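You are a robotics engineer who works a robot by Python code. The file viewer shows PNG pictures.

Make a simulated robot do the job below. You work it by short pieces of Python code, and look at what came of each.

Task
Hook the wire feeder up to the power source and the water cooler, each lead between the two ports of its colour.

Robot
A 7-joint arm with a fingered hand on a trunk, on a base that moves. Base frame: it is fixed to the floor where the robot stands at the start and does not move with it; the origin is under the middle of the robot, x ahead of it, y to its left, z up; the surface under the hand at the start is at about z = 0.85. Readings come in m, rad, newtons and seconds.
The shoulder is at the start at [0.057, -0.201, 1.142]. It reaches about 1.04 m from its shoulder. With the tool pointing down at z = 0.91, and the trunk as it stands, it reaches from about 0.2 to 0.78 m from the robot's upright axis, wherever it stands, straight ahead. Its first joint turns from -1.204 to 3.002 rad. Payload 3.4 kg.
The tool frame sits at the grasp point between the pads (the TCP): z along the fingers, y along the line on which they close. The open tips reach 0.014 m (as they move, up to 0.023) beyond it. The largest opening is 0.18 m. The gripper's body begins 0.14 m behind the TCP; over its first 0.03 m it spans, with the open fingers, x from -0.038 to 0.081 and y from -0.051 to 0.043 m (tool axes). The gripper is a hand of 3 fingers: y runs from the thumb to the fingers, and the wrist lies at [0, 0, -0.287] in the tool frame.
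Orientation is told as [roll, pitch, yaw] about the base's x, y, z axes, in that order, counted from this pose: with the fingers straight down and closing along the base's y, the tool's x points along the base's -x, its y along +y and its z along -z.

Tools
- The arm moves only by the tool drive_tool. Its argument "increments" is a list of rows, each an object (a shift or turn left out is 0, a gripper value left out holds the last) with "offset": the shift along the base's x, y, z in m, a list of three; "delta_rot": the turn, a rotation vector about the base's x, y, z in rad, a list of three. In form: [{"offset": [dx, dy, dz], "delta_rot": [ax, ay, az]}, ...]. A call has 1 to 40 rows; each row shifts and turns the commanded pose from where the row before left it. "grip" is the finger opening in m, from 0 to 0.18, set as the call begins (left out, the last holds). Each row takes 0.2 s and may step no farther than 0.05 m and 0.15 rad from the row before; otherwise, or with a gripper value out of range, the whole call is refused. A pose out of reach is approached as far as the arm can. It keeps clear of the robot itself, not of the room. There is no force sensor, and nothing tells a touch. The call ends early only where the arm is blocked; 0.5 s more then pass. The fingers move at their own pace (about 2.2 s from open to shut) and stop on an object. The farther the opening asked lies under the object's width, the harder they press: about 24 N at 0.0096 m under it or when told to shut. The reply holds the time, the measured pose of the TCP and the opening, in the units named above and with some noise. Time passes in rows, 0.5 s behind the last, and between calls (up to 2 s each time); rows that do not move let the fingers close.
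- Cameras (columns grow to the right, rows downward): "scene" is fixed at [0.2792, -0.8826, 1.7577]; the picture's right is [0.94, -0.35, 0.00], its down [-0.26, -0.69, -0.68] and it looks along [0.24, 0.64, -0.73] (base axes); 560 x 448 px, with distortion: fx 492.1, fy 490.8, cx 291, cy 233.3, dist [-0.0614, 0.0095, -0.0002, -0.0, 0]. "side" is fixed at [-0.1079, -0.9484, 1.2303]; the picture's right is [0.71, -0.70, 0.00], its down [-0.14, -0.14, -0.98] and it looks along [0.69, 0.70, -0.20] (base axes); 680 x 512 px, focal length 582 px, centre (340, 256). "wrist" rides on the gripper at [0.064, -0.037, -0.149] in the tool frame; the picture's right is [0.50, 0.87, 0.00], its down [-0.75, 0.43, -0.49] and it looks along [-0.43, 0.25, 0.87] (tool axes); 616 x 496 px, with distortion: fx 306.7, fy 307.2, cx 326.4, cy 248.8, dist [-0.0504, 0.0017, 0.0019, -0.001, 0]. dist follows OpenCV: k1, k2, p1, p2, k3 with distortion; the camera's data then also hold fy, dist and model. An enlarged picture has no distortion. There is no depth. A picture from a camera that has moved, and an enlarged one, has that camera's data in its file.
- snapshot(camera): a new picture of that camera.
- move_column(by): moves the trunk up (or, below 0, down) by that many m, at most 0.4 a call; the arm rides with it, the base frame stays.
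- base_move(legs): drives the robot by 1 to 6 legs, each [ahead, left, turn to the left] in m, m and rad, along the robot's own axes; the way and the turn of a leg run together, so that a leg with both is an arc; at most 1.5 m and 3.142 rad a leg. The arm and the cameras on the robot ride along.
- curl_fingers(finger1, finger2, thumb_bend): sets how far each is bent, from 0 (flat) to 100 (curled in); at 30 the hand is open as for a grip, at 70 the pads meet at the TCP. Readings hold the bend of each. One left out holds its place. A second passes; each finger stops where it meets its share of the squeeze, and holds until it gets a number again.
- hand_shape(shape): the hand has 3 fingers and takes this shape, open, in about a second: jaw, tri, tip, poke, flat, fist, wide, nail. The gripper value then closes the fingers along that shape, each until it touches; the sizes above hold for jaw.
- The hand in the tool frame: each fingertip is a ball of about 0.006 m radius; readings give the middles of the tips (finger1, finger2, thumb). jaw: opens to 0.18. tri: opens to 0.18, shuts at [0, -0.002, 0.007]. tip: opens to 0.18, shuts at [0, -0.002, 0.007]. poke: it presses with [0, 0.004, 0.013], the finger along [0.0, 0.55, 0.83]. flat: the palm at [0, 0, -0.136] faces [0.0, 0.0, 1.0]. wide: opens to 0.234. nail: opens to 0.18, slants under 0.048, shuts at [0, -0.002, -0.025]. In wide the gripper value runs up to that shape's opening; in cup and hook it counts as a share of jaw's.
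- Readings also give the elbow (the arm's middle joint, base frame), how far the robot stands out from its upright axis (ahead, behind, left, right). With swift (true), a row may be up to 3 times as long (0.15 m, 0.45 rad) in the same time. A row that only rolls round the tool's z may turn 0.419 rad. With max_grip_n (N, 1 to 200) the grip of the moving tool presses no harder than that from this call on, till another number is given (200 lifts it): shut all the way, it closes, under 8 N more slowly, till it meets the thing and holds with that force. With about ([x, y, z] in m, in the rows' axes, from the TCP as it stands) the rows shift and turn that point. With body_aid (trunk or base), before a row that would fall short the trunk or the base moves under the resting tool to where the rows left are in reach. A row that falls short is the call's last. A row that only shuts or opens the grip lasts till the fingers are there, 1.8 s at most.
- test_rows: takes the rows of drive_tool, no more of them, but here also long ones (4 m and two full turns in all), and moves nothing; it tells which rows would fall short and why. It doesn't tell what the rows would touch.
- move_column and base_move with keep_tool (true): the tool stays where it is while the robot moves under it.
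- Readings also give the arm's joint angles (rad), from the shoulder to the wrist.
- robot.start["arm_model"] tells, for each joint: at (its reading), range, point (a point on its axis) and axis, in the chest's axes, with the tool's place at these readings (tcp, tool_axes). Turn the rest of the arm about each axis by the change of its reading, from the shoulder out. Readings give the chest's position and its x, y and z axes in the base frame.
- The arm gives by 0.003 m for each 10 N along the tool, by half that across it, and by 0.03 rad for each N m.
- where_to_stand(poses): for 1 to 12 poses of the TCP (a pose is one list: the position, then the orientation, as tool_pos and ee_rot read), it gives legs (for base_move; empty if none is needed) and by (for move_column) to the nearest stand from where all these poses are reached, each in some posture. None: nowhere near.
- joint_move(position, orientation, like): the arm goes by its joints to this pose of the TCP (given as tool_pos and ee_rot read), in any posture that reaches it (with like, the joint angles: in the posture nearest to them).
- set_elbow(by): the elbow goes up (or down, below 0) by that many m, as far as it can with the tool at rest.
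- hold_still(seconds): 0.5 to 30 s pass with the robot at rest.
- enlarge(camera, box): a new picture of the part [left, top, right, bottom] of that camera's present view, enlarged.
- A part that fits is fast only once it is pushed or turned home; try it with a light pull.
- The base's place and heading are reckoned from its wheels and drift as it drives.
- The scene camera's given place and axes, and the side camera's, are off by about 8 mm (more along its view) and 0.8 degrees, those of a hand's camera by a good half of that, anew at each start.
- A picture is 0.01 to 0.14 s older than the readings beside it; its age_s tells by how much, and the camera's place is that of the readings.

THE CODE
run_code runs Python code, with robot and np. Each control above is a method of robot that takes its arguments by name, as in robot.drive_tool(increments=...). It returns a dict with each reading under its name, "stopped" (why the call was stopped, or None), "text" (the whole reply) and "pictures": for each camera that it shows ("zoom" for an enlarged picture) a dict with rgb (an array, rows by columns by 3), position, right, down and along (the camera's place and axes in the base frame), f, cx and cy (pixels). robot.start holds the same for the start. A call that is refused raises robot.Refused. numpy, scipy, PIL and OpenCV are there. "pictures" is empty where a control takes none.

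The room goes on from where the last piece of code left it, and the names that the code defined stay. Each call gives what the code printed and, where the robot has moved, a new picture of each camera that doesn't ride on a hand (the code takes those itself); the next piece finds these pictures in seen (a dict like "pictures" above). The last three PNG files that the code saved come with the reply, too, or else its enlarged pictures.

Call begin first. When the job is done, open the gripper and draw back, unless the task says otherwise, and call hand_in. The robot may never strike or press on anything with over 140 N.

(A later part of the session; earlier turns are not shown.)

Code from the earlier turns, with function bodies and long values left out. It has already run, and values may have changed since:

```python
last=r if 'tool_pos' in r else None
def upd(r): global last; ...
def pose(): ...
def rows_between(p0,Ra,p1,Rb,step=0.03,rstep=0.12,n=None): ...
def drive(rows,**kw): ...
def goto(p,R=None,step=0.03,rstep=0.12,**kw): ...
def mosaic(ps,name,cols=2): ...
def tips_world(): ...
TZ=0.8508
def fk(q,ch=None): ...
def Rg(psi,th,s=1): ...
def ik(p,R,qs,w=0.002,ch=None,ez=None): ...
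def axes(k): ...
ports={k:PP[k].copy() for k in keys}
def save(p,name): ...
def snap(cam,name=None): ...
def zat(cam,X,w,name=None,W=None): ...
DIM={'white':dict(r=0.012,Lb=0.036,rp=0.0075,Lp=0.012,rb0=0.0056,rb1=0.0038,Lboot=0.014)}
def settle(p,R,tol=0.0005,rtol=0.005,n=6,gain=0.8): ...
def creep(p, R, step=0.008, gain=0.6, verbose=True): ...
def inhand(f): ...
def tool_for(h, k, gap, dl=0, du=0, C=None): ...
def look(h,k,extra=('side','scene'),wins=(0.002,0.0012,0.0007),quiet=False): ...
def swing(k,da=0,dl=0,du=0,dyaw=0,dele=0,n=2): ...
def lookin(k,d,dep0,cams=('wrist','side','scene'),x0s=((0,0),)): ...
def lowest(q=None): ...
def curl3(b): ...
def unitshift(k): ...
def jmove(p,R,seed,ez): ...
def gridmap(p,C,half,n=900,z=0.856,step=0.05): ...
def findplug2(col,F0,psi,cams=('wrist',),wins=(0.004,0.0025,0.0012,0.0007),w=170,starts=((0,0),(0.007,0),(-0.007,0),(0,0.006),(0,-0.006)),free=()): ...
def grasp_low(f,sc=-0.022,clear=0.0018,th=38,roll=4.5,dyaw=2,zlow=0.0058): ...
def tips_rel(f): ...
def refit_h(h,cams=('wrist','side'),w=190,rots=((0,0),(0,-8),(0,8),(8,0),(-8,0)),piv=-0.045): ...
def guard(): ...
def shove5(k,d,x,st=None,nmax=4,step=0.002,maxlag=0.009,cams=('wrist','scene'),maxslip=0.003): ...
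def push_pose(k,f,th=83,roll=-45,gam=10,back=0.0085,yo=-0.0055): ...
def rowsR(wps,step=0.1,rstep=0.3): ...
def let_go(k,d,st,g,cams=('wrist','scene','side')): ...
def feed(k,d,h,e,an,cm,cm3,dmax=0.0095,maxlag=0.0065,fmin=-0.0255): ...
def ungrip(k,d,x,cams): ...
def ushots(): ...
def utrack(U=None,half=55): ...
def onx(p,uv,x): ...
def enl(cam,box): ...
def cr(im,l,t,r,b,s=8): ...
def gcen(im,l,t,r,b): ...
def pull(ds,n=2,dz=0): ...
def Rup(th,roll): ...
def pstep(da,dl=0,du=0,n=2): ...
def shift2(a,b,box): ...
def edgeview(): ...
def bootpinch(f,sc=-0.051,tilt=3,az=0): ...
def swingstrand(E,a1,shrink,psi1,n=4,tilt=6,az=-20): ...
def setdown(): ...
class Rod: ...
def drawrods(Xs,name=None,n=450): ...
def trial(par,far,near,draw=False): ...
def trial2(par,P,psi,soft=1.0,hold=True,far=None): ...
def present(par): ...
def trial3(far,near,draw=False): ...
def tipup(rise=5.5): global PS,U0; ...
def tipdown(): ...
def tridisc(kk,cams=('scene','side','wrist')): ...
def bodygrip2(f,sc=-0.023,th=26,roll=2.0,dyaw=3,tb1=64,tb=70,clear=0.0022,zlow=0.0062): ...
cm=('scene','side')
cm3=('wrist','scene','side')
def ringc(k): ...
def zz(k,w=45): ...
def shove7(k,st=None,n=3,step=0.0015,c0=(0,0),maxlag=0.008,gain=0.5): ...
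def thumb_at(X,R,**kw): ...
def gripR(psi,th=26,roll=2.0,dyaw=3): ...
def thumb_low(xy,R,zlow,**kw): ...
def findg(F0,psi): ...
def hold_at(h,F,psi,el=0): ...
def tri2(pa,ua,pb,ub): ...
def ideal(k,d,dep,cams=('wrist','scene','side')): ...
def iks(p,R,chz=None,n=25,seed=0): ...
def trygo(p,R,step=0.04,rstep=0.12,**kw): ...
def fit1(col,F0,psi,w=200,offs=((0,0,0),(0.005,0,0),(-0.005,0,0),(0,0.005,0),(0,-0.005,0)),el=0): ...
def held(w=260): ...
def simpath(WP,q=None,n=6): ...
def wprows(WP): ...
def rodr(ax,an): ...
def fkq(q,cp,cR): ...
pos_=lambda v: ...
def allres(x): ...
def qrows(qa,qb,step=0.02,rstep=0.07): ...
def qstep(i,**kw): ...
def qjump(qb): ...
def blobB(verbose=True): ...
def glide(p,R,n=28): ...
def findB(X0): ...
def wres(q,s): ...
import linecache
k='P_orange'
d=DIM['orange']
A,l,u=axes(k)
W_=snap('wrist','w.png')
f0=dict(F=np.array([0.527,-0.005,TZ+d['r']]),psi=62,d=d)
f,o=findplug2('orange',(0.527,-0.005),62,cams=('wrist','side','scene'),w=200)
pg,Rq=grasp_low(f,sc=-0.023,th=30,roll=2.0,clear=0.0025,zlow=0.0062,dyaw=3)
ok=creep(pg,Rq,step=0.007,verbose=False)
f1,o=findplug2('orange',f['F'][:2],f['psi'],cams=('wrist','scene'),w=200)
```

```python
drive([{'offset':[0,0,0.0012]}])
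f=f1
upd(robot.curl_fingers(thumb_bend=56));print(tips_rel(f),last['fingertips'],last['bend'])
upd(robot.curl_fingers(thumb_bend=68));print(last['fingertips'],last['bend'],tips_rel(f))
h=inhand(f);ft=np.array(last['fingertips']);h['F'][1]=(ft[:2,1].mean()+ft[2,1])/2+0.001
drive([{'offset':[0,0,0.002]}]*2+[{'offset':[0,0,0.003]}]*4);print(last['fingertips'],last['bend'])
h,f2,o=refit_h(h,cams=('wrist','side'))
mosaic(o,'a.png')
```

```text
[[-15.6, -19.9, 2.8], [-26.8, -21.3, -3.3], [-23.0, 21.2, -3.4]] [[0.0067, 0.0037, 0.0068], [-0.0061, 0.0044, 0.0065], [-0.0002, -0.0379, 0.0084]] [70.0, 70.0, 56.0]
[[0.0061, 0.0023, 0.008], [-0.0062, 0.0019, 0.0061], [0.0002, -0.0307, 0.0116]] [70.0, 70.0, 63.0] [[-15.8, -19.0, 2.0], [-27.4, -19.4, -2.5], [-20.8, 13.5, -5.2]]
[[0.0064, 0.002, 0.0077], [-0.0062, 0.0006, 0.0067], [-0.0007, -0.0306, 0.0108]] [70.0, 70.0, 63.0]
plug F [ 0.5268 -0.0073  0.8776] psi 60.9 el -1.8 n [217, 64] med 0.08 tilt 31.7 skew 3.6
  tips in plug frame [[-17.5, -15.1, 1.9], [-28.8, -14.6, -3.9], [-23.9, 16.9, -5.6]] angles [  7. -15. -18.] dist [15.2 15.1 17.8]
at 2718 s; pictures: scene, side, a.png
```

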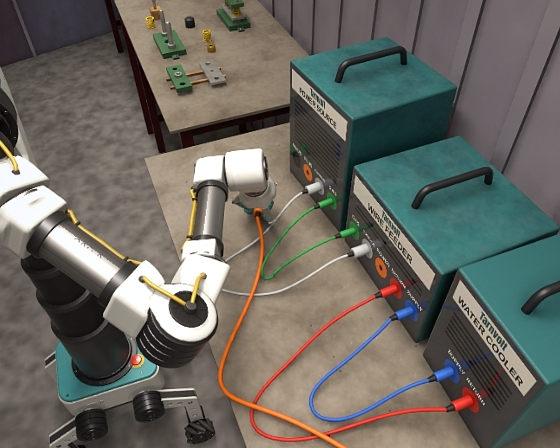

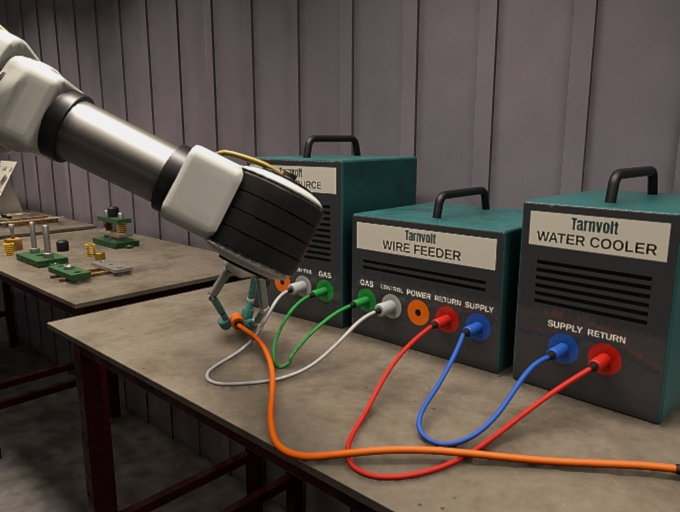

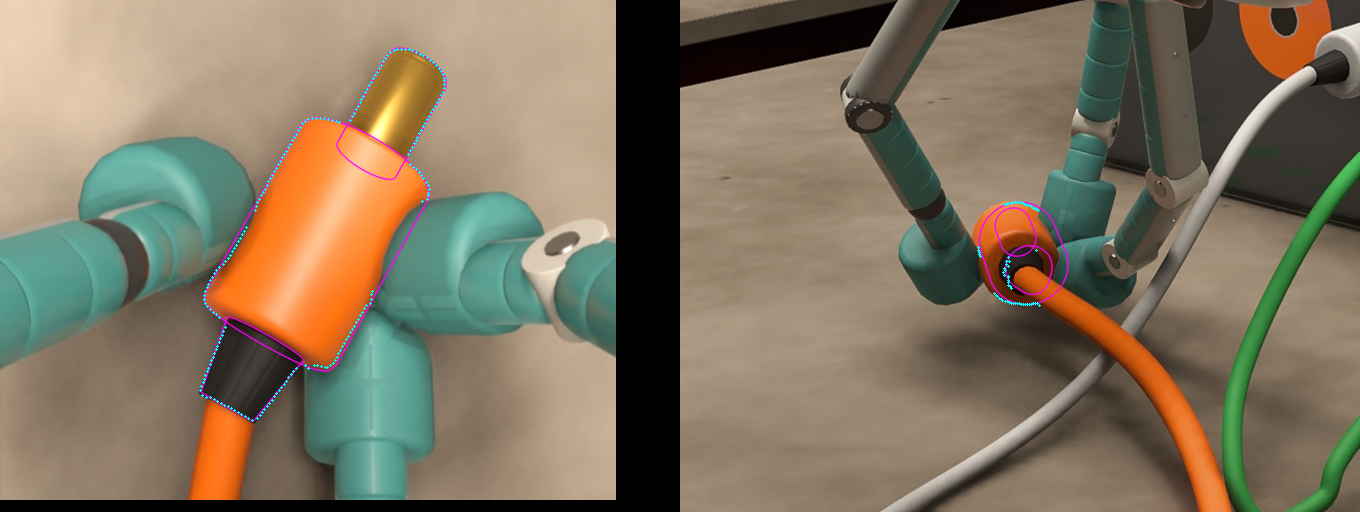

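```python
goto(*hold_at(h,[0.54,0.015,0.925],50),step=0.01,rstep=0.05);print(last['fingertips'])
goto(*hold_at(h,[0.57,0.015,0.93],25),step=0.01,rstep=0.05);print(last['fingertips'])
pt,Rt=tool_for(h,k,0.05,dl=0.004)
goto(pt,Rt,step=0.008,rstep=0.05);print(last['fingertips'],last['joint angles'],last['elbow'],lowest())
h,f2,o=refit_h(h,cams=('wrist','side','scene'))
mosaic(o+[snap('wrist')],'a.png')
```

```text
at [ 0.5346 -0.0131  0.9281] err [ 0.0014  0.0015 -0.0015] rot err 0.003 open 0.0188
[[0.0064, 0.002, 0.0077], [-0.0062, 0.0006, 0.0067], [-0.0007, -0.0306, 0.0108]]
at [ 0.5529 -0.0104  0.9347] err [ 0.0016 -0.0015  0.0001] rot err 0.006 open 0.0188
[[0.0056, 0.0012, 0.008], [-0.0062, 0.0006, 0.0067], [-0.0007, -0.0306, 0.0108]]
at [ 0.5641 -0.0068  0.9324] err [-0.0024 -0.0001  0.0012] rot err 0.008 open 0.0188
[[0.0056, 0.0012, 0.008], [-0.0062, 0.0006, 0.0067], [-0.0007, -0.0306, 0.0108]] [0.86, 0.51, -1.297, 2.124, 0.447, -1.609, 2.772] [0.2903, -0.362, 1.0886] {'elbow': 0.142, 'wrist': 0.258, 'fore': 0.24}
plug F [0.5894 0.014  0.9292] psi 7.7 el 0.3 n [198, 16, 99] med 0.11 tilt 31.4 skew 3.0
  tips in plug frame [[-18.9, -18.0, -0.5], [-29.6, -18.0, -5.6], [-24.5, 13.5, -6.5]] angles [ -2. -17. -26.] dist [18.  18.8 15. ]
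at 2724 s; pictures: scene, side, a.png
```

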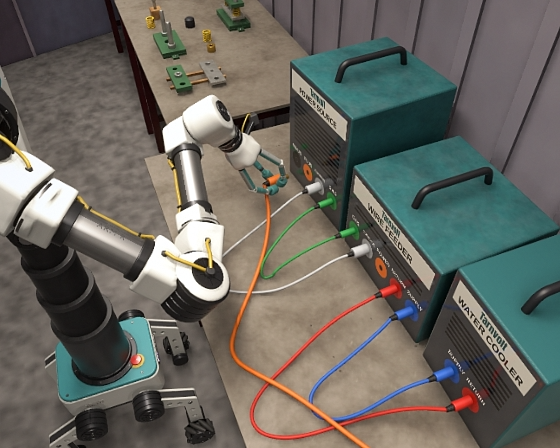

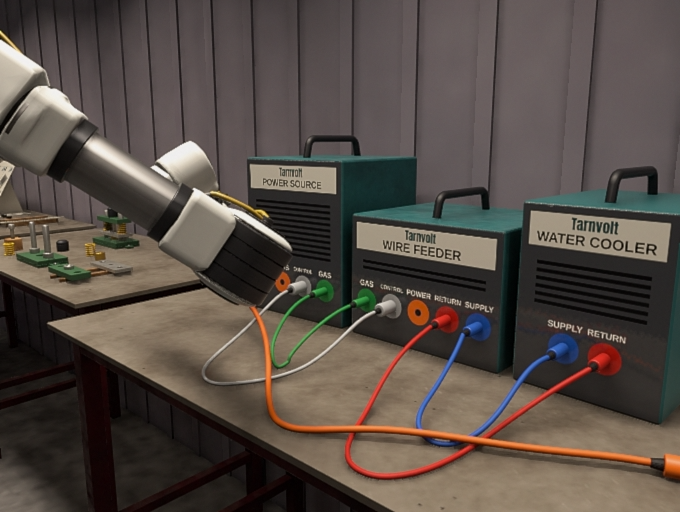

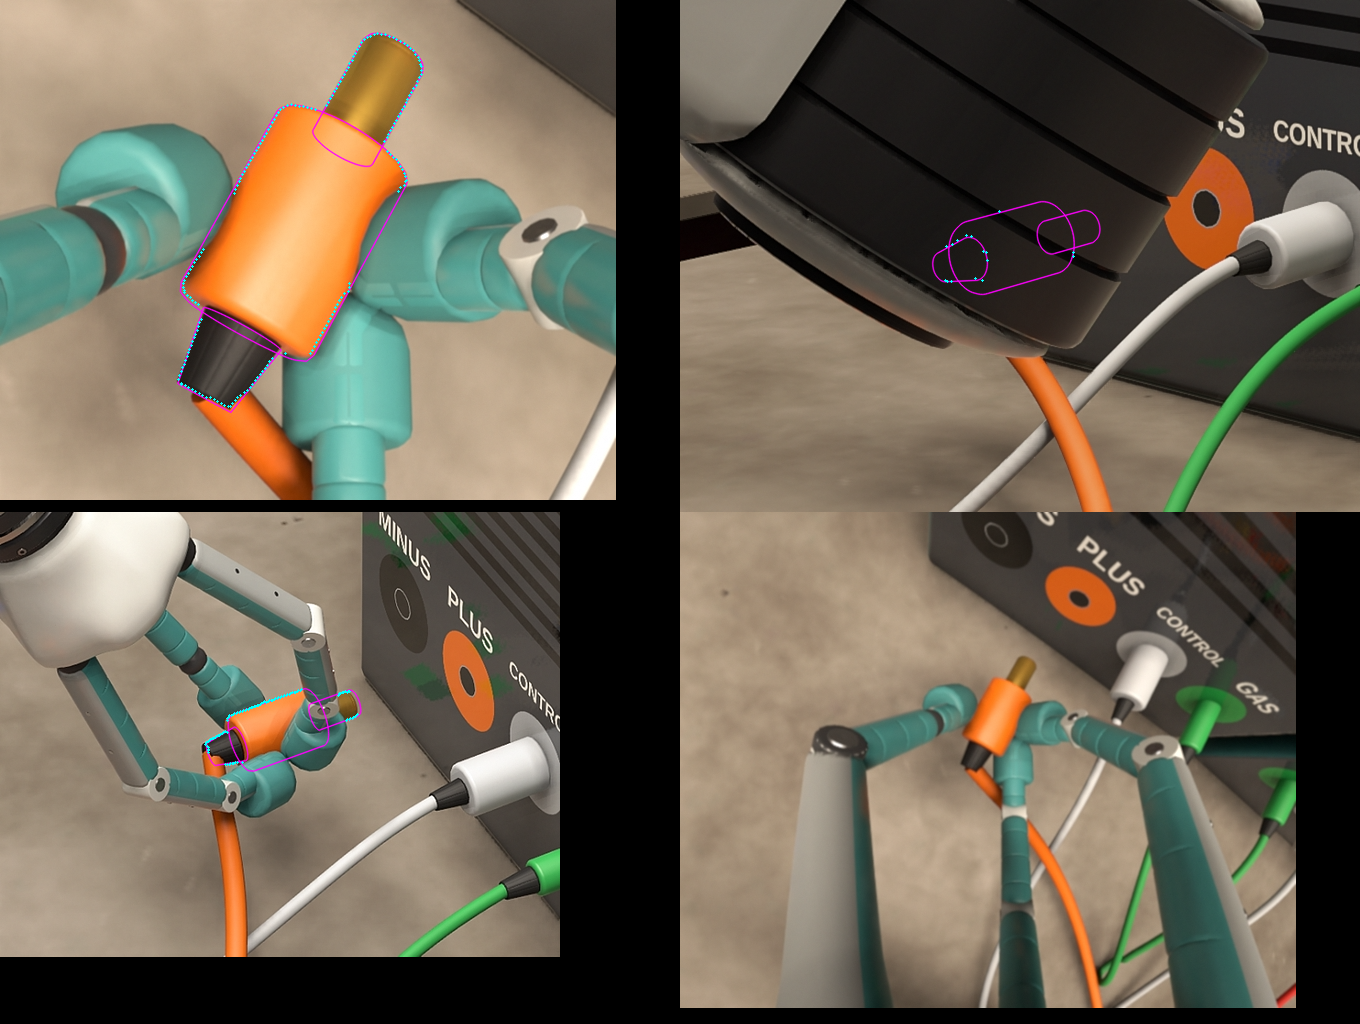

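```python
q_=np.array(last['joint angles']);p_,R_=pose()
for ez in (1.12,1.16,1.2,1.25):
    qq,e_,_=ik(p_,R_,q_,ez=ez);print(ez,qq.round(2),round(e_,4),fk(qq)[2][3].round(3))
print([ (j.get('range')) for j in robot.start['arm_model']['joints']] if 'joints' in robot.start['arm_model'] else robot.start['arm_model'])
r=upd(robot.set_elbow(by=0.07));print(last['joint angles'],last['elbow'],last['fingertips'],last['tool_pos'])
```

```text
1.12 [ 0.97  0.55 -1.42  2.13  0.5  -1.54  2.86] 0.0 [ 0.308 -0.378  1.12 ]
1.16 [ 1.11  0.58 -1.57  2.13  0.56 -1.47  2.97] 0.0 [ 0.325 -0.387  1.16 ]
1.2 [ 1.15  0.59 -1.61  2.13  0.58 -1.44  2.98] 0.0025 [ 0.329 -0.389  1.17 ]
1.25 [ 1.18  0.59 -1.63  2.13  0.6  -1.43  2.98] 0.0062 [ 0.332 -0.391  1.178]
{'at': [2.14134, -0.0089, -1.27304, 1.10968, 1.87134, -2.01027, -0.31713], 'range': [[-1.15192, 2.96706], [-0.40143, 2.56563], [-2.56563, 2.56563], [0.03491, 2.51327], [-2.86234, 2.86234], [-2.00713, 2.00713], [-3.00197, 3.00197]], 'point': [[0.0153, -0.1244, 0.0004], [0.0153, -0.1993, 0.0005], [0.1122, -0.1982, 0.0632], [0.3329, -0.1649, 0.2173], [0.3849, -0.0805, 0.2815], [0.5016, 0.1068, 0.4001], [0.5088, 0.1066, 0.3456]], 'axis': [[-0.0002, -1.0, 0.0015], [0.5436, -0.0013, -0.8394], [0.8393, 0.0096, 0.5435], [-0.5175, -0.292, 0.8043], [0.2244, 0.8607, 0.457], [0.9419, -0.3119, 0.1248], [0.1306, -0.0021, -0.9914]], 'slides': [False, False, False, False, False, False, False], 'tcp': [0.5392, 0.1061, 0.1154], 'tool_axes': [[-0.9914, 0.0, -0.1306], [0.0003, 1.0, -0.0021], [0.1306, -0.0021, -0.9914]]}
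[1.107, 0.576, -1.566, 2.138, 0.555, -1.477, 2.969] [0.324, -0.3838, 1.1591] [[0.0056, 0.0012, 0.008], [-0.0062, 0.0006, 0.0067], [-0.0007, -0.0306, 0.0108]] [0.5644, -0.0065, 0.9326]
at 2725 s; pictures: scene, side
```

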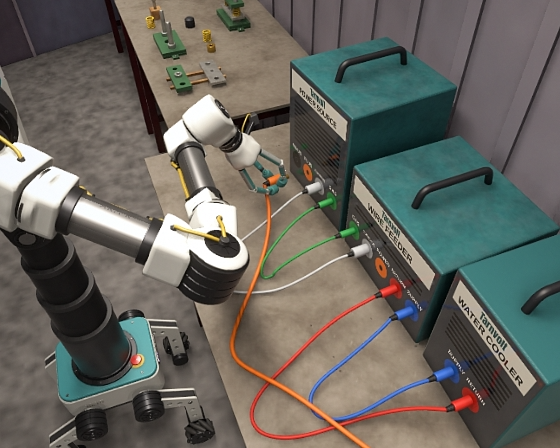

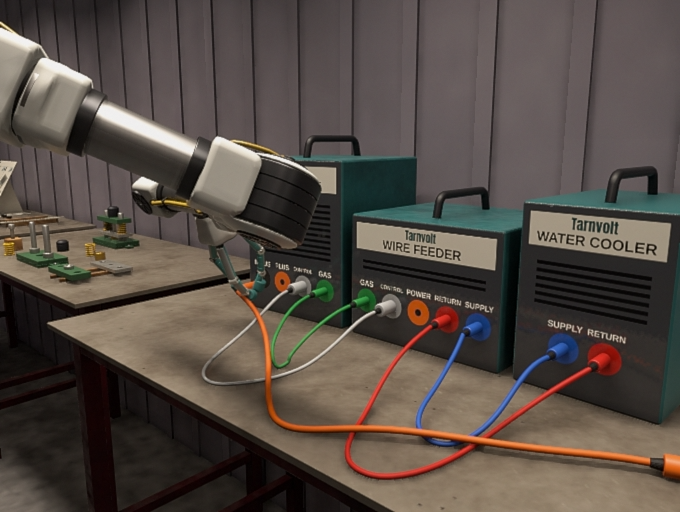

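```python
h,f2,o=refit_h(h,cams=('wrist','side','scene'))
pt,Rt=tool_for(h,k,0.02)
qq,e_,_=ik(pt+0.03*A,Rt,np.array(last['joint angles']),ez=1.15);print(qq.round(2),e_)
goto(pt,Rt,step=0.008,rstep=0.05);print(last['joint angles'],last['elbow'],last['fingertips'])
h,f2,o=refit_h(h,cams=('wrist','side','scene'))
h,e,an,o=look(h,k,extra=('side','scene'))
mosaic(o,'a.png')
```

```text
plug F [0.5898 0.015  0.9282] psi 7.5 el 0.1 n [195, 58, 118] med 0.12 tilt 31.4 skew 3.2
  tips in plug frame [[-19.0, -18.7, 0.6], [-29.7, -18.7, -4.5], [-24.6, 12.8, -5.3]] angles [  2. -13. -22.] dist [18.7 19.2 13.9]
[ 1.08  0.52 -1.46  1.94  0.6  -1.41  2.82] 7.029709939698502e-06
at [ 0.5975 -0.0118  0.9297] err [ 0.0011 -0.0006 -0.0014] rot err 0.005 open 0.0187
[0.991, 0.536, -1.398, 2.039, 0.538, -1.494, 2.819] [0.3143, -0.3683, 1.1261] [[0.0056, 0.0012, 0.008], [-0.0062, 0.0006, 0.0067], [-0.0007, -0.0306, 0.0108]]
plug F [0.6222 0.0092 0.9263] psi 7.4 el -0.2 n [197, 54, 97] med 0.16 tilt 31.5 skew 2.9
  tips in plug frame [[-18.2, -18.4, -0.6], [-29.0, -18.4, -5.7], [-23.7, 13.1, -6.4]] angles [ -2. -17. -26.] dist [18.5 19.3 14.6]
tip a,l,u [-21.8  -0.8  -0.2] yaw,el [ 0.4 -0.1] n [194, 53, 117] shift [-2.2 -0.4  0.5] | in hand [ 22.3 -16.2  17.8] tilt 31.3 skew 2.8
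at 2727 s; pictures: scene, side, a.png
```

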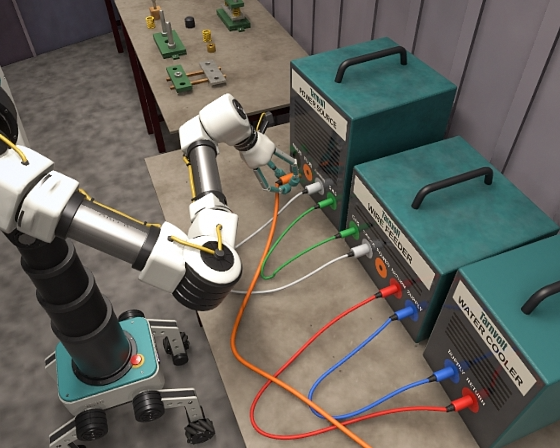

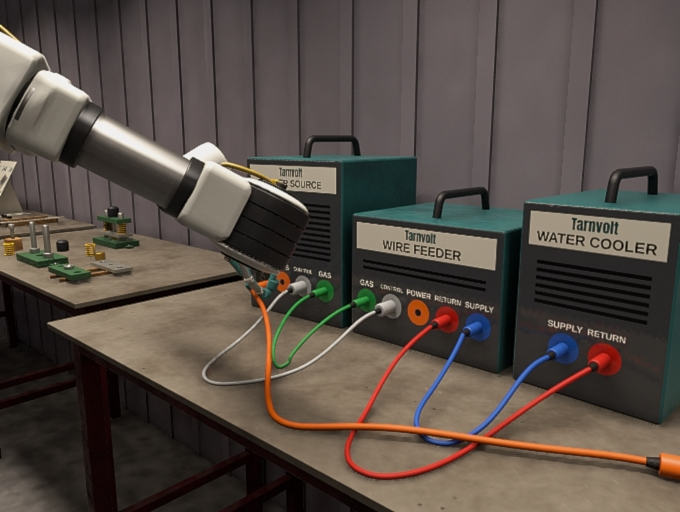

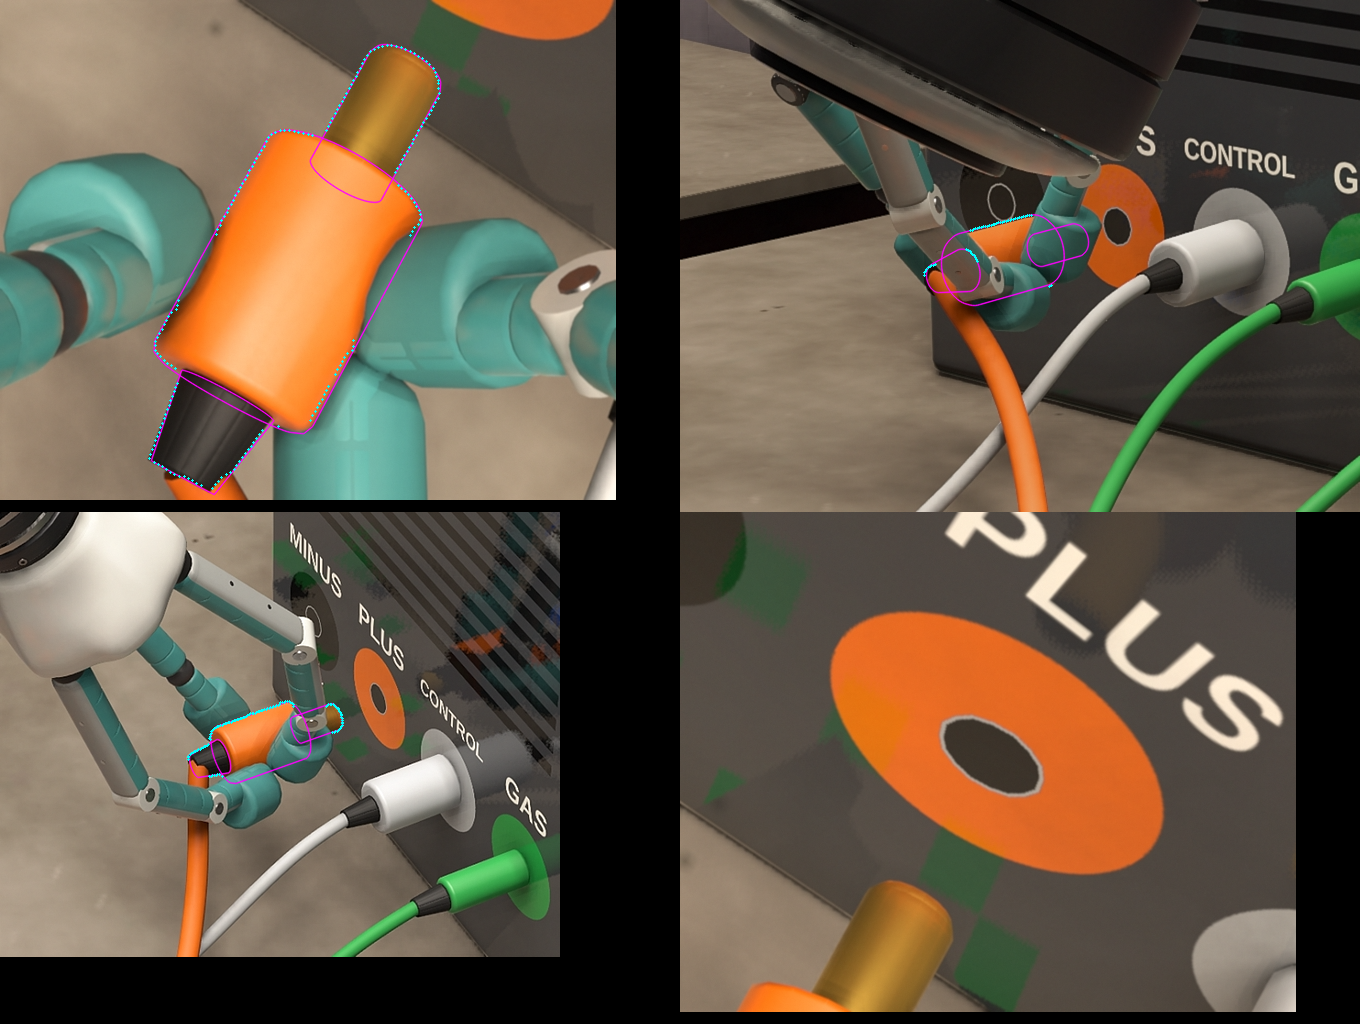

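```python
x,o,st5,h=feed(k,d,h,e,an,cm,cm3,dmax=0.013,fmin=-0.0235)
mosaic(o,'a.png');print(last['fingertips'],last['bend'])
```

```text
tip a,l,u [-14.3  -0.5   0.7] yaw,el [-0.2  0.2] n [187, 114, 29] shift [-1.1  1.9  0.4] | in hand [ 20.4 -13.8  19.4] tilt 30.8 skew 3.1
tip a,l,u [-6.8  1.1  1.2] yaw,el [-0.1  1. ] n [182, 96, 31] shift [-1.1  0.5  0.8] | in hand [ 21.3 -15.   18.9] tilt 29.9 skew 2.8
tip a,l,u [-2.9 -0.3  0.9] yaw,el [-0.   0.9] n [178, 106, 16] shift [-1.6  0.8  0.4] | in hand [ 22.1 -15.4  18.4] tilt 30.1 skew 2.9
cmd 2.0 moved [ 2.7  1.4 -2.1] tip a,l,u [-1.4  0.4 -0.2] yaw,el [0.  0.7] n [166, 107, 18] shift [-1.   0.4  0.3] | in hand [ 21.1 -15.2  16.5] tilt 30.3 skew 2.8
cmd 4.0 moved [ 3.7  0.9 -0.4] tip a,l,u [-0.   0.4  0.5] yaw,el [-0.   1.4] n [177, 108, 22] shift [-2.6  1.2  0.4] | in hand [ 22.  -14.5  18.6] tilt 29.6 skew 2.8
cmd 6.0 moved [ 6.2  0.6 -0.8] tip a,l,u [2.6 0.1 1.7] yaw,el [0.2 2.9] n [152, 92, 17] shift [-1.   0.1  0.8] | in hand [ 21.3 -15.8  17.3] tilt 28.0 skew 2.6
depth 2.7 of 19.7 yaw 0.2 el 2.8 off 0.1 1.5 score 168 tips [[-33.5, -18.1, -0.1], [-44.3, -18.0, -5.1], [-39.0, 13.5, -5.8]]
  tips in plug frame [[-16.6, -18.1, 0.0], [-27.6, -18.0, -4.4], [-22.3, 13.5, -5.4]] angles [  0. -14. -22.] dist [18.1 18.5 14.5]
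depth 3.9 of 19.7 yaw 0.1 el 1.6 off 0.1 1.5 score 171 tips [[-32.2, -17.9, 0.1], [-41.3, -18.1, -4.7], [-37.7, 13.7, -5.6]]
  tips in plug frame [[-16.4, -17.9, -0.5], [-25.7, -18.2, -5.0], [-22.0, 13.6, -6.0]] angles [ -2. -15. -24.] dist [17.9 18.9 14.9]
      cmd 1.4 armlag -0.0 total lag 0.2 [[6, 1, 8], [-5, 1, 7], [-1, -31, 11]]
depth 4.8 of 19.7 yaw 0.1 el 1.2 off 0.2 1.8 score 175 tips [[-31.5, -18.2, -0.5], [-42.0, -18.2, -5.4], [-37.0, 13.4, -6.2]]
  tips in plug frame [[-16.6, -18.2, -1.6], [-27.2, -18.2, -6.3], [-22.2, 13.3, -7.2]] angles [ -5. -19. -28.] dist [18.3 19.3 15.1]
      cmd 2.8 armlag 0.7 total lag 0.7 [[6, 1, 8], [-6, 1, 7], [-1, -31, 11]]
depth 5.6 of 19.7 yaw 0.1 el 1.7 off 0.1 1.7 score 171 tips [[-29.8, -18.5, 0.2], [-40.3, -18.5, -4.7], [-34.6, 14.7, -5.5]]
  tips in plug frame [[-15.8, -18.5, -0.6], [-26.5, -18.5, -5.2], [-20.7, 14.7, -6.2]] angles [ -2. -16. -23.] dist [18.5 19.2 15.9]
      cmd 4.2 armlag 0.4 total lag 1.2 [[6, 1, 8], [-6, 1, 7], [0, -32, 11]]
depth 6.4 of 19.7 yaw -0.3 el 1.0 off 0.2 1.8 score 174 tips [[-28.7, -17.1, 1.3], [-39.2, -17.1, -3.5], [-33.6, 16.1, -4.4]]
  tips in plug frame [[-15.4, -17.5, 0.1], [-25.9, -17.6, -4.6], [-20.5, 15.7, -5.5]] angles [  0. -15. -19.] dist [17.5 18.2 16.7]
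      cmd 5.6 armlag 0.8 total lag 1.9 [[6, 1, 8], [-6, 1, 7], [0, -32, 11]]
depth 6.7 of 19.7 yaw -0.9 el 0.8 off 0.3 1.8 score 179 tips [[-28.7, -17.8, 0.4], [-38.7, -17.7, -3.3], [-33.1, 15.6, -4.2]]
  tips in plug frame [[-15.5, -18.5, -1.0], [-25.5, -18.6, -4.6], [-20.4, 14.8, -5.5]] angles [ -3. -14. -21.] dist [18.5 19.1 15.8]
      cmd 7.0 armlag 1.6 total lag 2.9 [[5, 1, 9], [-6, 1, 7], [0, -32, 11]]
depth 7.4 of 19.7 yaw -1.6 el 0.7 off 0.3 1.6 score 172 tips [[-28.4, -16.2, 2.5], [-38.4, -16.0, -3.9], [-31.9, 16.5, -3.5]]
  tips in plug frame [[-15.6, -17.2, 1.2], [-25.7, -17.3, -5.0], [-20.1, 15.3, -4.7]] angles [  4. -16. -17.] dist [17.3 18.  16. ]
      cmd 8.4 armlag 1.8 total lag 3.7 [[5, 1, 7], [-7, 0, 7], [0, -32, 11]]
depth 10.3 of 19.7 yaw -0.9 el 0.7 off 0.2 1.6 score 156 tips [[-25.6, -17.0, -0.0], [-35.0, -17.0, -4.5], [-30.1, 16.1, -4.8]]
  tips in plug frame [[-16.0, -17.6, -1.4], [-25.3, -17.8, -5.8], [-21.0, 15.4, -6.1]] angles [ -4. -18. -21.] dist [17.7 18.7 16.6]
      cmd 9.8 armlag 1.3 total lag 2.2 [[5, 1, 8], [-6, 1, 8], [0, -32, 11]]
depth 12.1 of 19.7 yaw -1.3 el 0.6 off 0.2 1.6 score 144 tips [[-22.6, -18.4, 0.4], [-32.9, -18.3, -4.4], [-27.0, 14.7, -4.4]]
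  tips in plug frame [[-14.6, -19.1, -1.0], [-24.9, -19.2, -5.7], [-19.7, 13.9, -5.8]] angles [ -3. -16. -23.] dist [19.2 20.  15. ]
      cmd 11.2 armlag -0.3 total lag 1.8 [[5, 1, 8], [-7, 0, 7], [0, -32, 11]]
[[0.0047, 0.0011, 0.0085], [-0.0066, 0.0004, 0.0073], [0.0, -0.0322, 0.0113]] [70.0, 70.0, 62.0]
at 2737 s; pictures: scene, side, a.png
```

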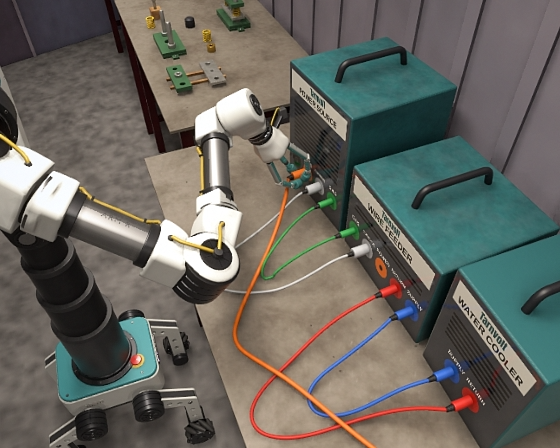

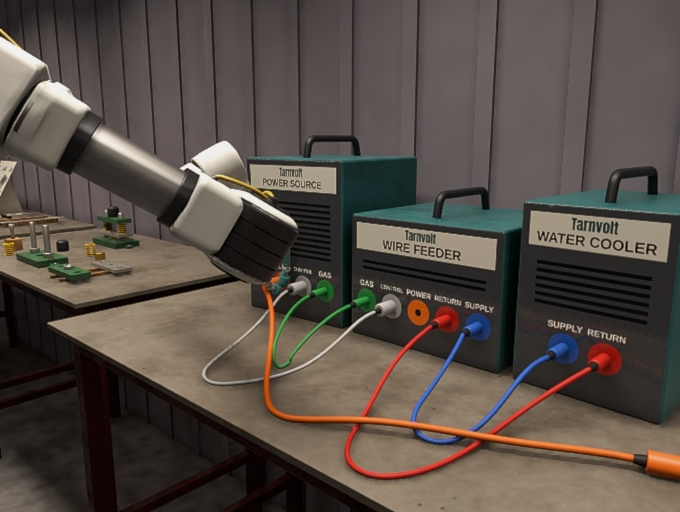

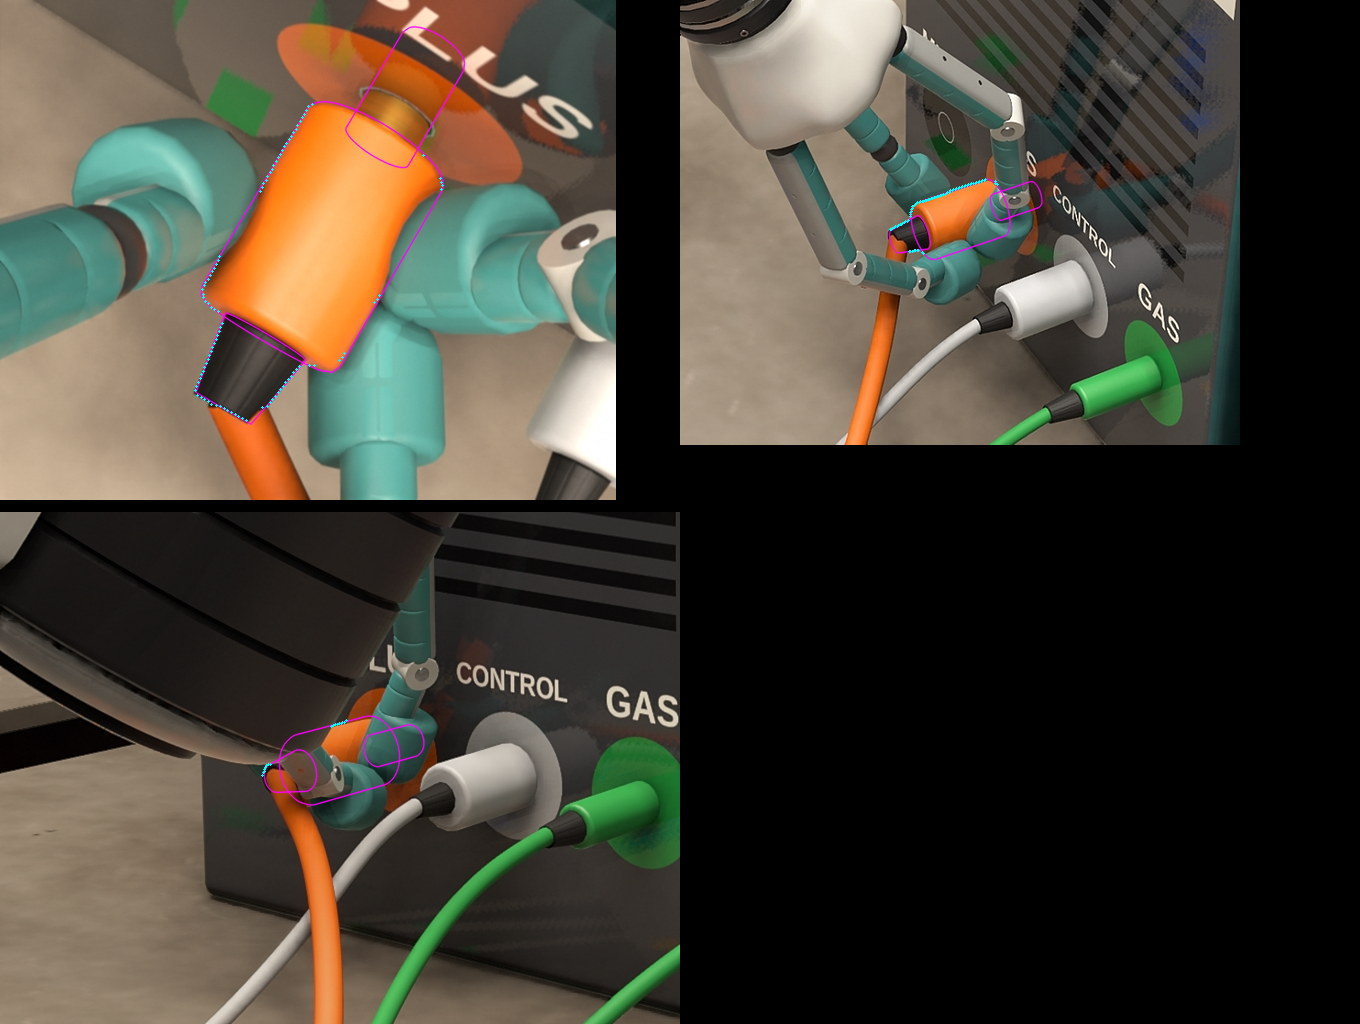

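```python
swing(k,dl=-0.0005,n=1)
x,o,st5=shove5(k,d,x,st=st5,nmax=2,step=0.0013,cams=cm3)
mosaic(o+[zz(k,70)],'a.png');print(last['fingertips'],last['bend'],unitshift(k))
```

```text
depth 12.8 of 19.7 yaw -0.6 el 0.9 off 0.2 1.7 score 154 tips [[-22.3, -18.7, 0.3], [-32.7, -18.6, -4.5], [-26.8, 14.4, -4.5]]
  tips in plug frame [[-15.2, -19.2, -1.1], [-25.6, -19.1, -5.7], [-20.1, 13.9, -5.8]] angles [ -3. -17. -23.] dist [19.2 20.  15.1]
      cmd 12.5 armlag 0.7 total lag 2.4 [[5, 1, 8], [-7, 0, 7], [0, -32, 11]]
depth 13.2 of 19.7 yaw -1.0 el 1.6 off 0.3 1.6 score 160 tips [[-21.9, -16.5, 1.2], [-32.0, -17.3, -5.3], [-26.1, 15.7, -5.3]]
  tips in plug frame [[-15.0, -17.2, 0.2], [-25.4, -18.2, -6.0], [-20.0, 14.9, -6.2]] angles [  1. -18. -23.] dist [17.2 19.2 16.1]
      cmd 13.8 armlag 1.3 total lag 3.3 [[6, 0, 7], [-7, 0, 7], [0, -32, 11]]
[[0.0055, 0.0002, 0.0069], [-0.0066, 0.0004, 0.0073], [0.0, -0.0322, 0.0113]] [70.0, 70.0, 62.0] [ 0.  -0.3  0.3]
at 2739 s; pictures: scene, side, a.png
```

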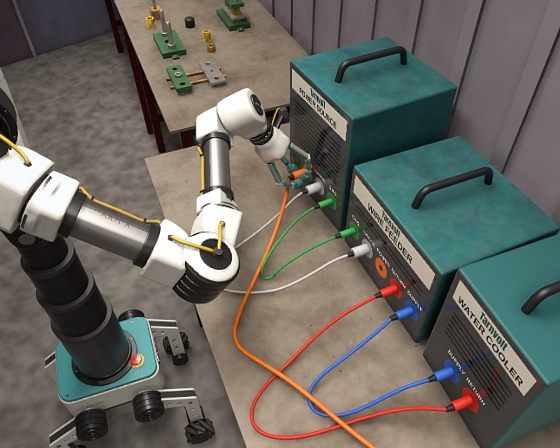

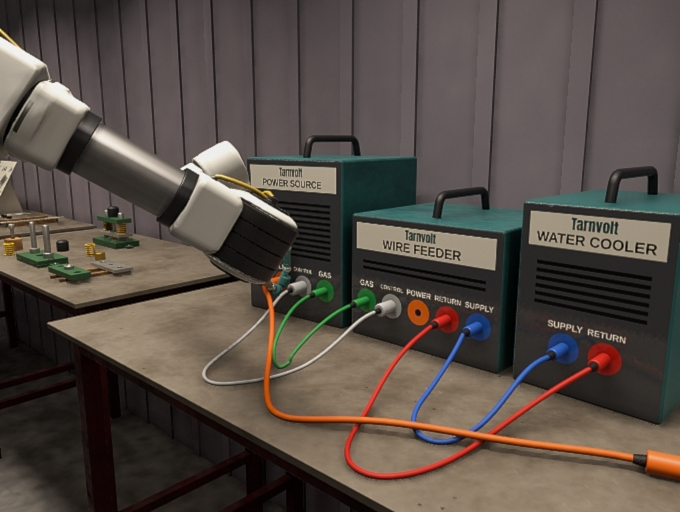

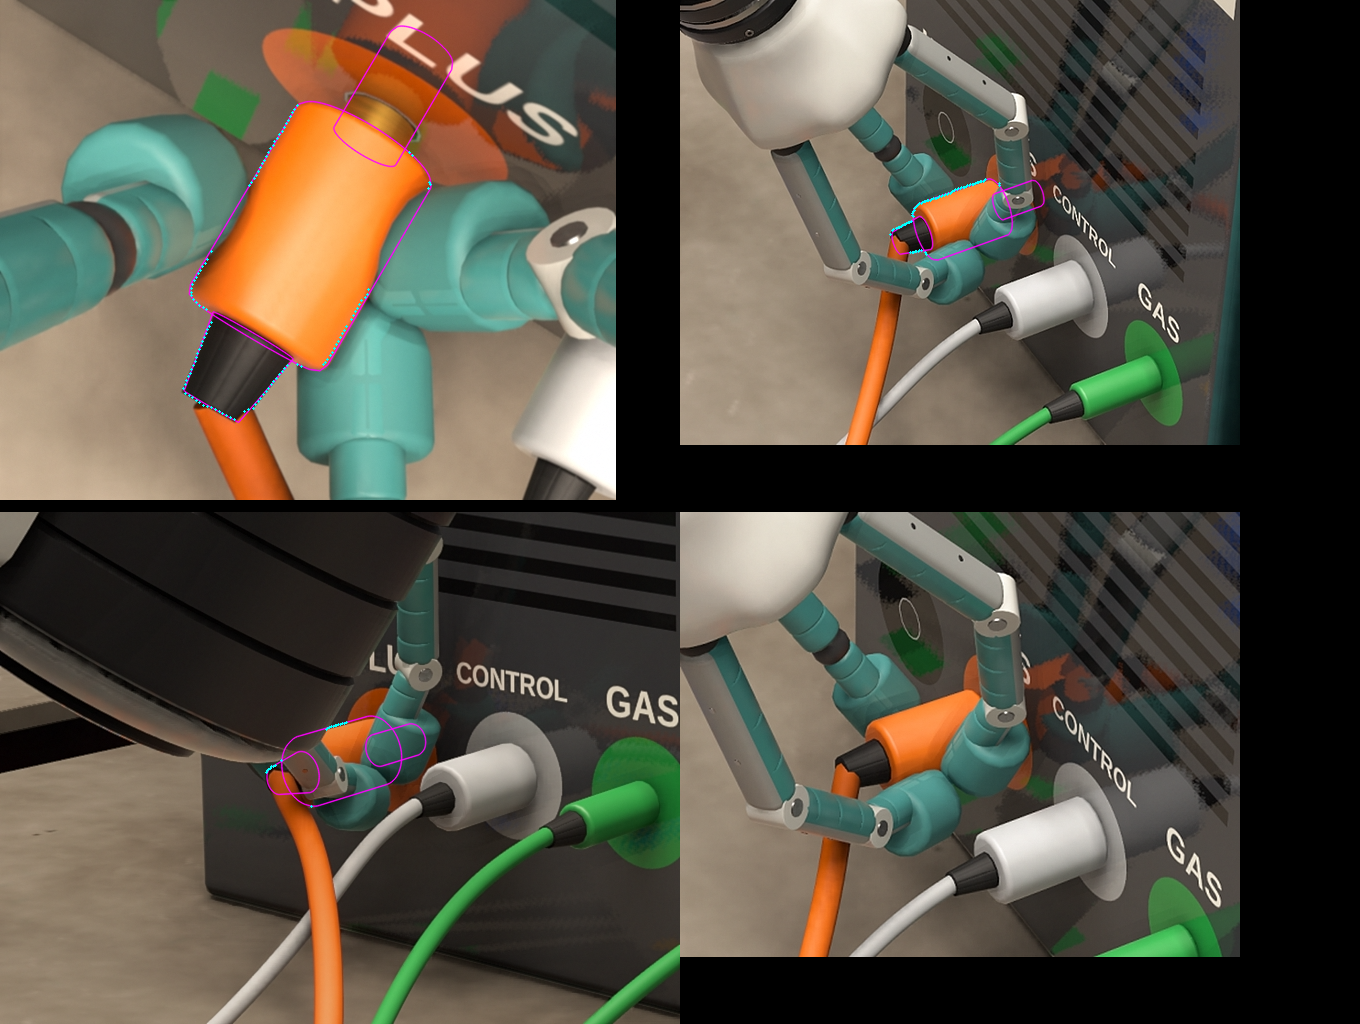

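```python
swing(k,da=-0.001,n=1)
upd(robot.curl_fingers(thumb_bend=58));upd(robot.curl_fingers(thumb_bend=52));swing(k,da=-0.002,dl=-0.0045,n=2)
i0=zz(k,70)
drive([{'offset':(-0.004*A+0.010*u).tolist()}]*7)
x,f,o=lookin(k,d,[x[0]-0.001,x[0],x[0]+0.001],cams=cm3,x0s=((0,0),(0,4),(3,4),(-3,4)));print(unitshift(k))
mosaic(o+[i0],'a.png')
```

```text
depth 12.7 of 19.7 yaw -0.7 el 1.8 off -0.0 1.9 score 254 tips [[-50.3, -27.7, 72.3], [-60.2, -28.3, 65.7], [-57.2, 21.9, 70.0]]
[ 0.  -0.3  0.3]
at 2744 s; pictures: scene, side, a.png
```

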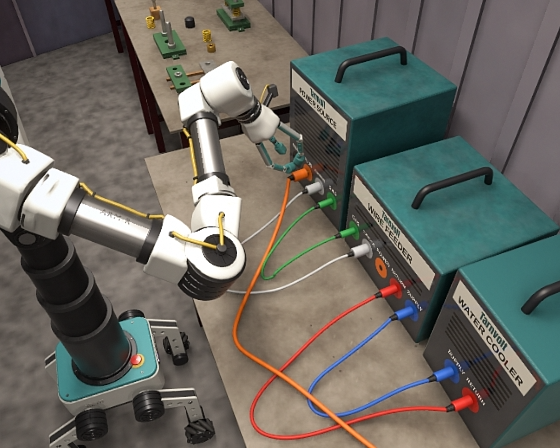

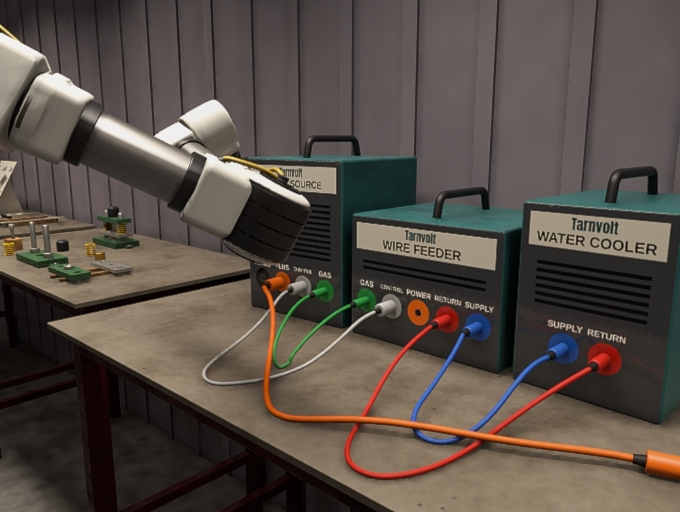

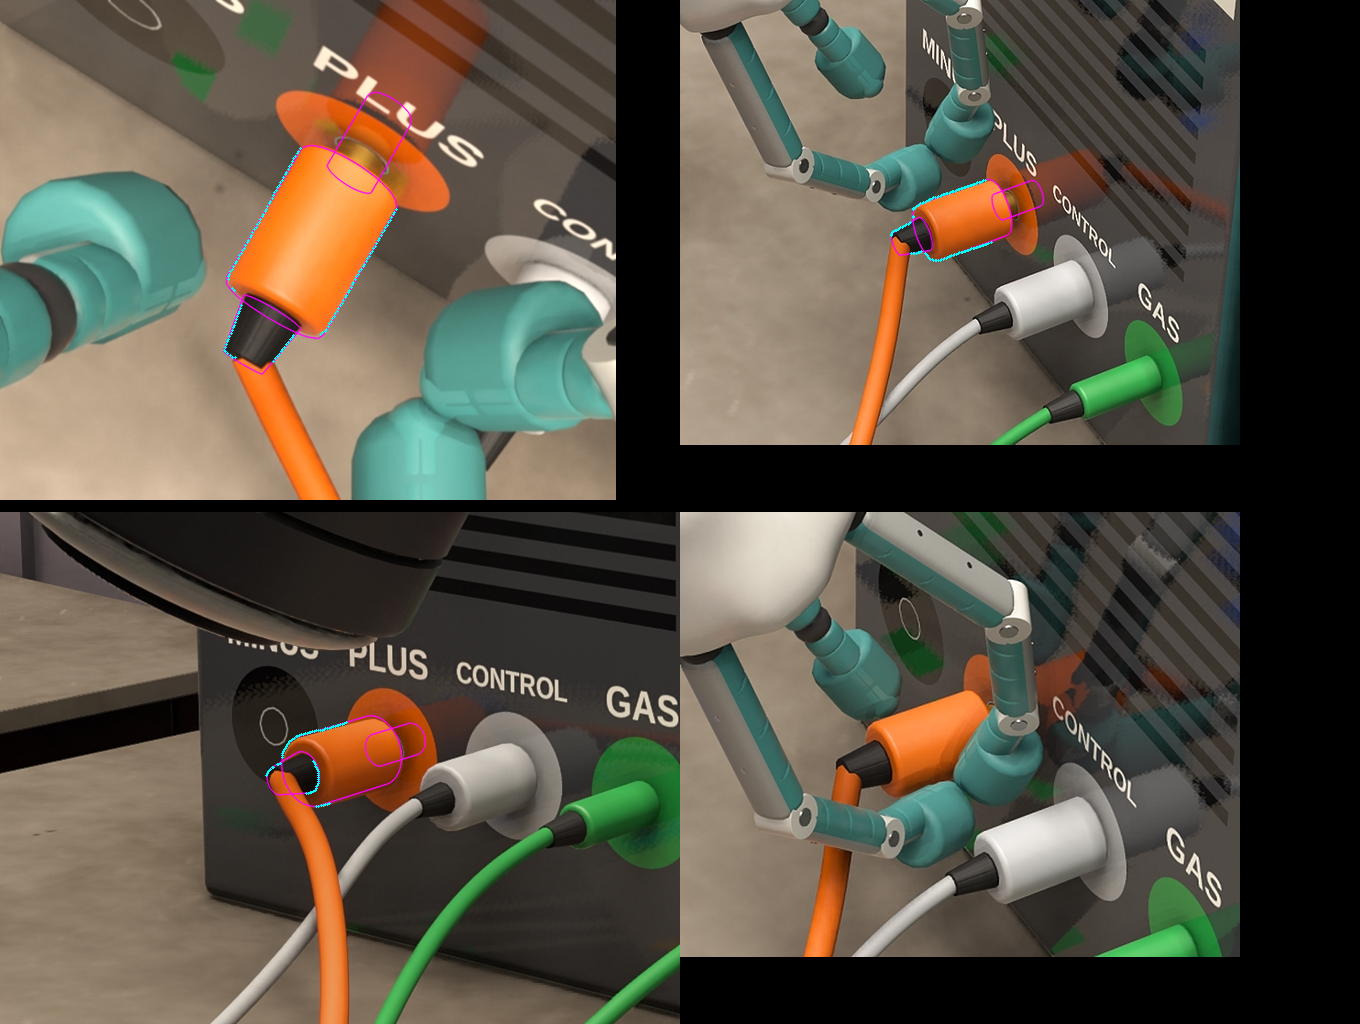

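```python
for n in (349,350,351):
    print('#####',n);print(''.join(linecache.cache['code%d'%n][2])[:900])
pv,Rv,g=push_pose(k,f,th=84,roll=-63,gam=10,yo=-0.007,back=0.009);print(pv,g)
q_,e_,_=ik(pv,Rv,np.array([1.0,0.9,-1.6,2.06,2.5,1.04,-0.7]));print(q_.round(2),e_,lowest(q_),fk(q_)[2][3].round(3))
ph=np.array([0.555,ports[k][1]+0.01,1.01])
qh,e_,_=ik(ph,Rv,q_);print(qh.round(2),e_,lowest(qh),fk(qh)[2][3].round(3))
```

```text
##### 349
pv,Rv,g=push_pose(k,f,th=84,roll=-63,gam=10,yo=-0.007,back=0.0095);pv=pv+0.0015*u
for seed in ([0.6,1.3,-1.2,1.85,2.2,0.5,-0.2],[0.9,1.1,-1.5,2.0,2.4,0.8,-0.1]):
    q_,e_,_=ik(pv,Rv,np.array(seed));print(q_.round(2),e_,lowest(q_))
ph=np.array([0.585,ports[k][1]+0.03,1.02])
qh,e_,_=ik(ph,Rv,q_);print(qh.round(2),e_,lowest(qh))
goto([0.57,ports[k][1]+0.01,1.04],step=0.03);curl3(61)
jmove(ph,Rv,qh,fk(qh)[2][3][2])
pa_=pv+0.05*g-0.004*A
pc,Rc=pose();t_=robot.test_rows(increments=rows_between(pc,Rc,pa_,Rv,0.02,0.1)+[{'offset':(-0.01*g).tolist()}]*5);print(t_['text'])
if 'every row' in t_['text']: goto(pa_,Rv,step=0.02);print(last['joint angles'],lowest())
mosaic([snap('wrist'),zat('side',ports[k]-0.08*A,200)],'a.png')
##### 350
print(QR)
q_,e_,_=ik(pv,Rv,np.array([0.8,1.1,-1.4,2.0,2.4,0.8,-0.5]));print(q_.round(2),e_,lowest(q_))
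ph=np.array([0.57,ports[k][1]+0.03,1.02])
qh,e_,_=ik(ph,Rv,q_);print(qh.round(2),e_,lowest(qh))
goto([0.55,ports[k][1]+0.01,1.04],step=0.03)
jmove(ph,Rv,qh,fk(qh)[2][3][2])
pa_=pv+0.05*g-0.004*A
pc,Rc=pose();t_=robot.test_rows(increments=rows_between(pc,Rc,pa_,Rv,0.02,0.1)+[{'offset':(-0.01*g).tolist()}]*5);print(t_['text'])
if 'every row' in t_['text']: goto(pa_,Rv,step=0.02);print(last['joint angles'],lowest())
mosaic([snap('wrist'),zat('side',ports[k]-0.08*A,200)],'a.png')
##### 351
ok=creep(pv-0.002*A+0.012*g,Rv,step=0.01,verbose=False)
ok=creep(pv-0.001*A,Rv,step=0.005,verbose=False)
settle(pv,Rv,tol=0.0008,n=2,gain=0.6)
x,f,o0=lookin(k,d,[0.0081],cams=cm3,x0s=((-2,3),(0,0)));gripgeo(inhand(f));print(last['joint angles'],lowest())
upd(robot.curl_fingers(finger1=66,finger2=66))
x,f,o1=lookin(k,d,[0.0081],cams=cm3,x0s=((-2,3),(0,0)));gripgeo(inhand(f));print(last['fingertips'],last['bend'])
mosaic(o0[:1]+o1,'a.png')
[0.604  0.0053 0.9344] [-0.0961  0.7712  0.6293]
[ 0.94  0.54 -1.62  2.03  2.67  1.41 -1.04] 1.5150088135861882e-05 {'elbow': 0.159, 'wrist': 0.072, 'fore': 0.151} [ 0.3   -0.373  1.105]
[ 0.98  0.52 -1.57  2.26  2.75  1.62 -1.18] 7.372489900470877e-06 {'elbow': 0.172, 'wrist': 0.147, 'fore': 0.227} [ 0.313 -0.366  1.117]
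at 2744 s; pictures: none, as the robot has not moved
```

```python
goto([0.535,ports[k][1]-0.01,1.05],step=0.03);curl3(61)
ph=np.array([0.55,ports[k][1]+0.015,1.02]);qh,e_,_=ik(ph,Rv,q_);print(qh.round(2),e_)
jmove(ph,Rv,qh,fk(qh)[2][3][2])
pa_=pv+0.05*g-0.004*A
pc,Rc=pose();t_=robot.test_rows(increments=rows_between(pc,Rc,pa_,Rv,0.02,0.1)+[{'offset':(-0.01*g).tolist()}]*5+[{'offset':(0.01*A).tolist()}]*2);print(t_['text'])
if 'every row' in t_['text']: goto(pa_,Rv,step=0.02);print(last['joint angles'],lowest())
mosaic([snap('wrist'),zat('side',ports[k]-0.08*A,200),zat('scene',ports[k]-0.08*A,150)],'a.png')
```

```text
at [0.5356 0.004  1.052 ] err [ 0.0006 -0.001   0.002 ] rot err 0.005 open 0.0353
[ 0.99  0.51 -1.56  2.28  2.77  1.65 -1.2 ] 8.469006304997253e-06
jmove to [ 0.99  0.51 -1.56  2.28  2.77  1.65 -1.2 ] ik 0.0000 clear table 0.119 faces 0.095
[0.5506, 0.0295, 1.0204] [0.949, 0.508, -1.522, 2.288, 2.738, 1.639, -1.239] [0.3104, -0.36, 1.1059]
every row is in reach
fingertips at the last pose, as now bent (base frame): [[0.629, 0.023, 0.954], [0.63, -0.017, 0.933], [0.62, 0.021, 0.909]]
at [0.5951 0.0446 0.9658] err [-0.0001  0.0012 -0.    ] rot err 0.006 open 0.0313
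[0.911, 0.461, -1.529, 2.07, 2.702, 1.482, -1.166] {'elbow': 0.147, 'wrist': 0.107, 'fore': 0.186}
at 2753 s; pictures: scene, side, a.png
```

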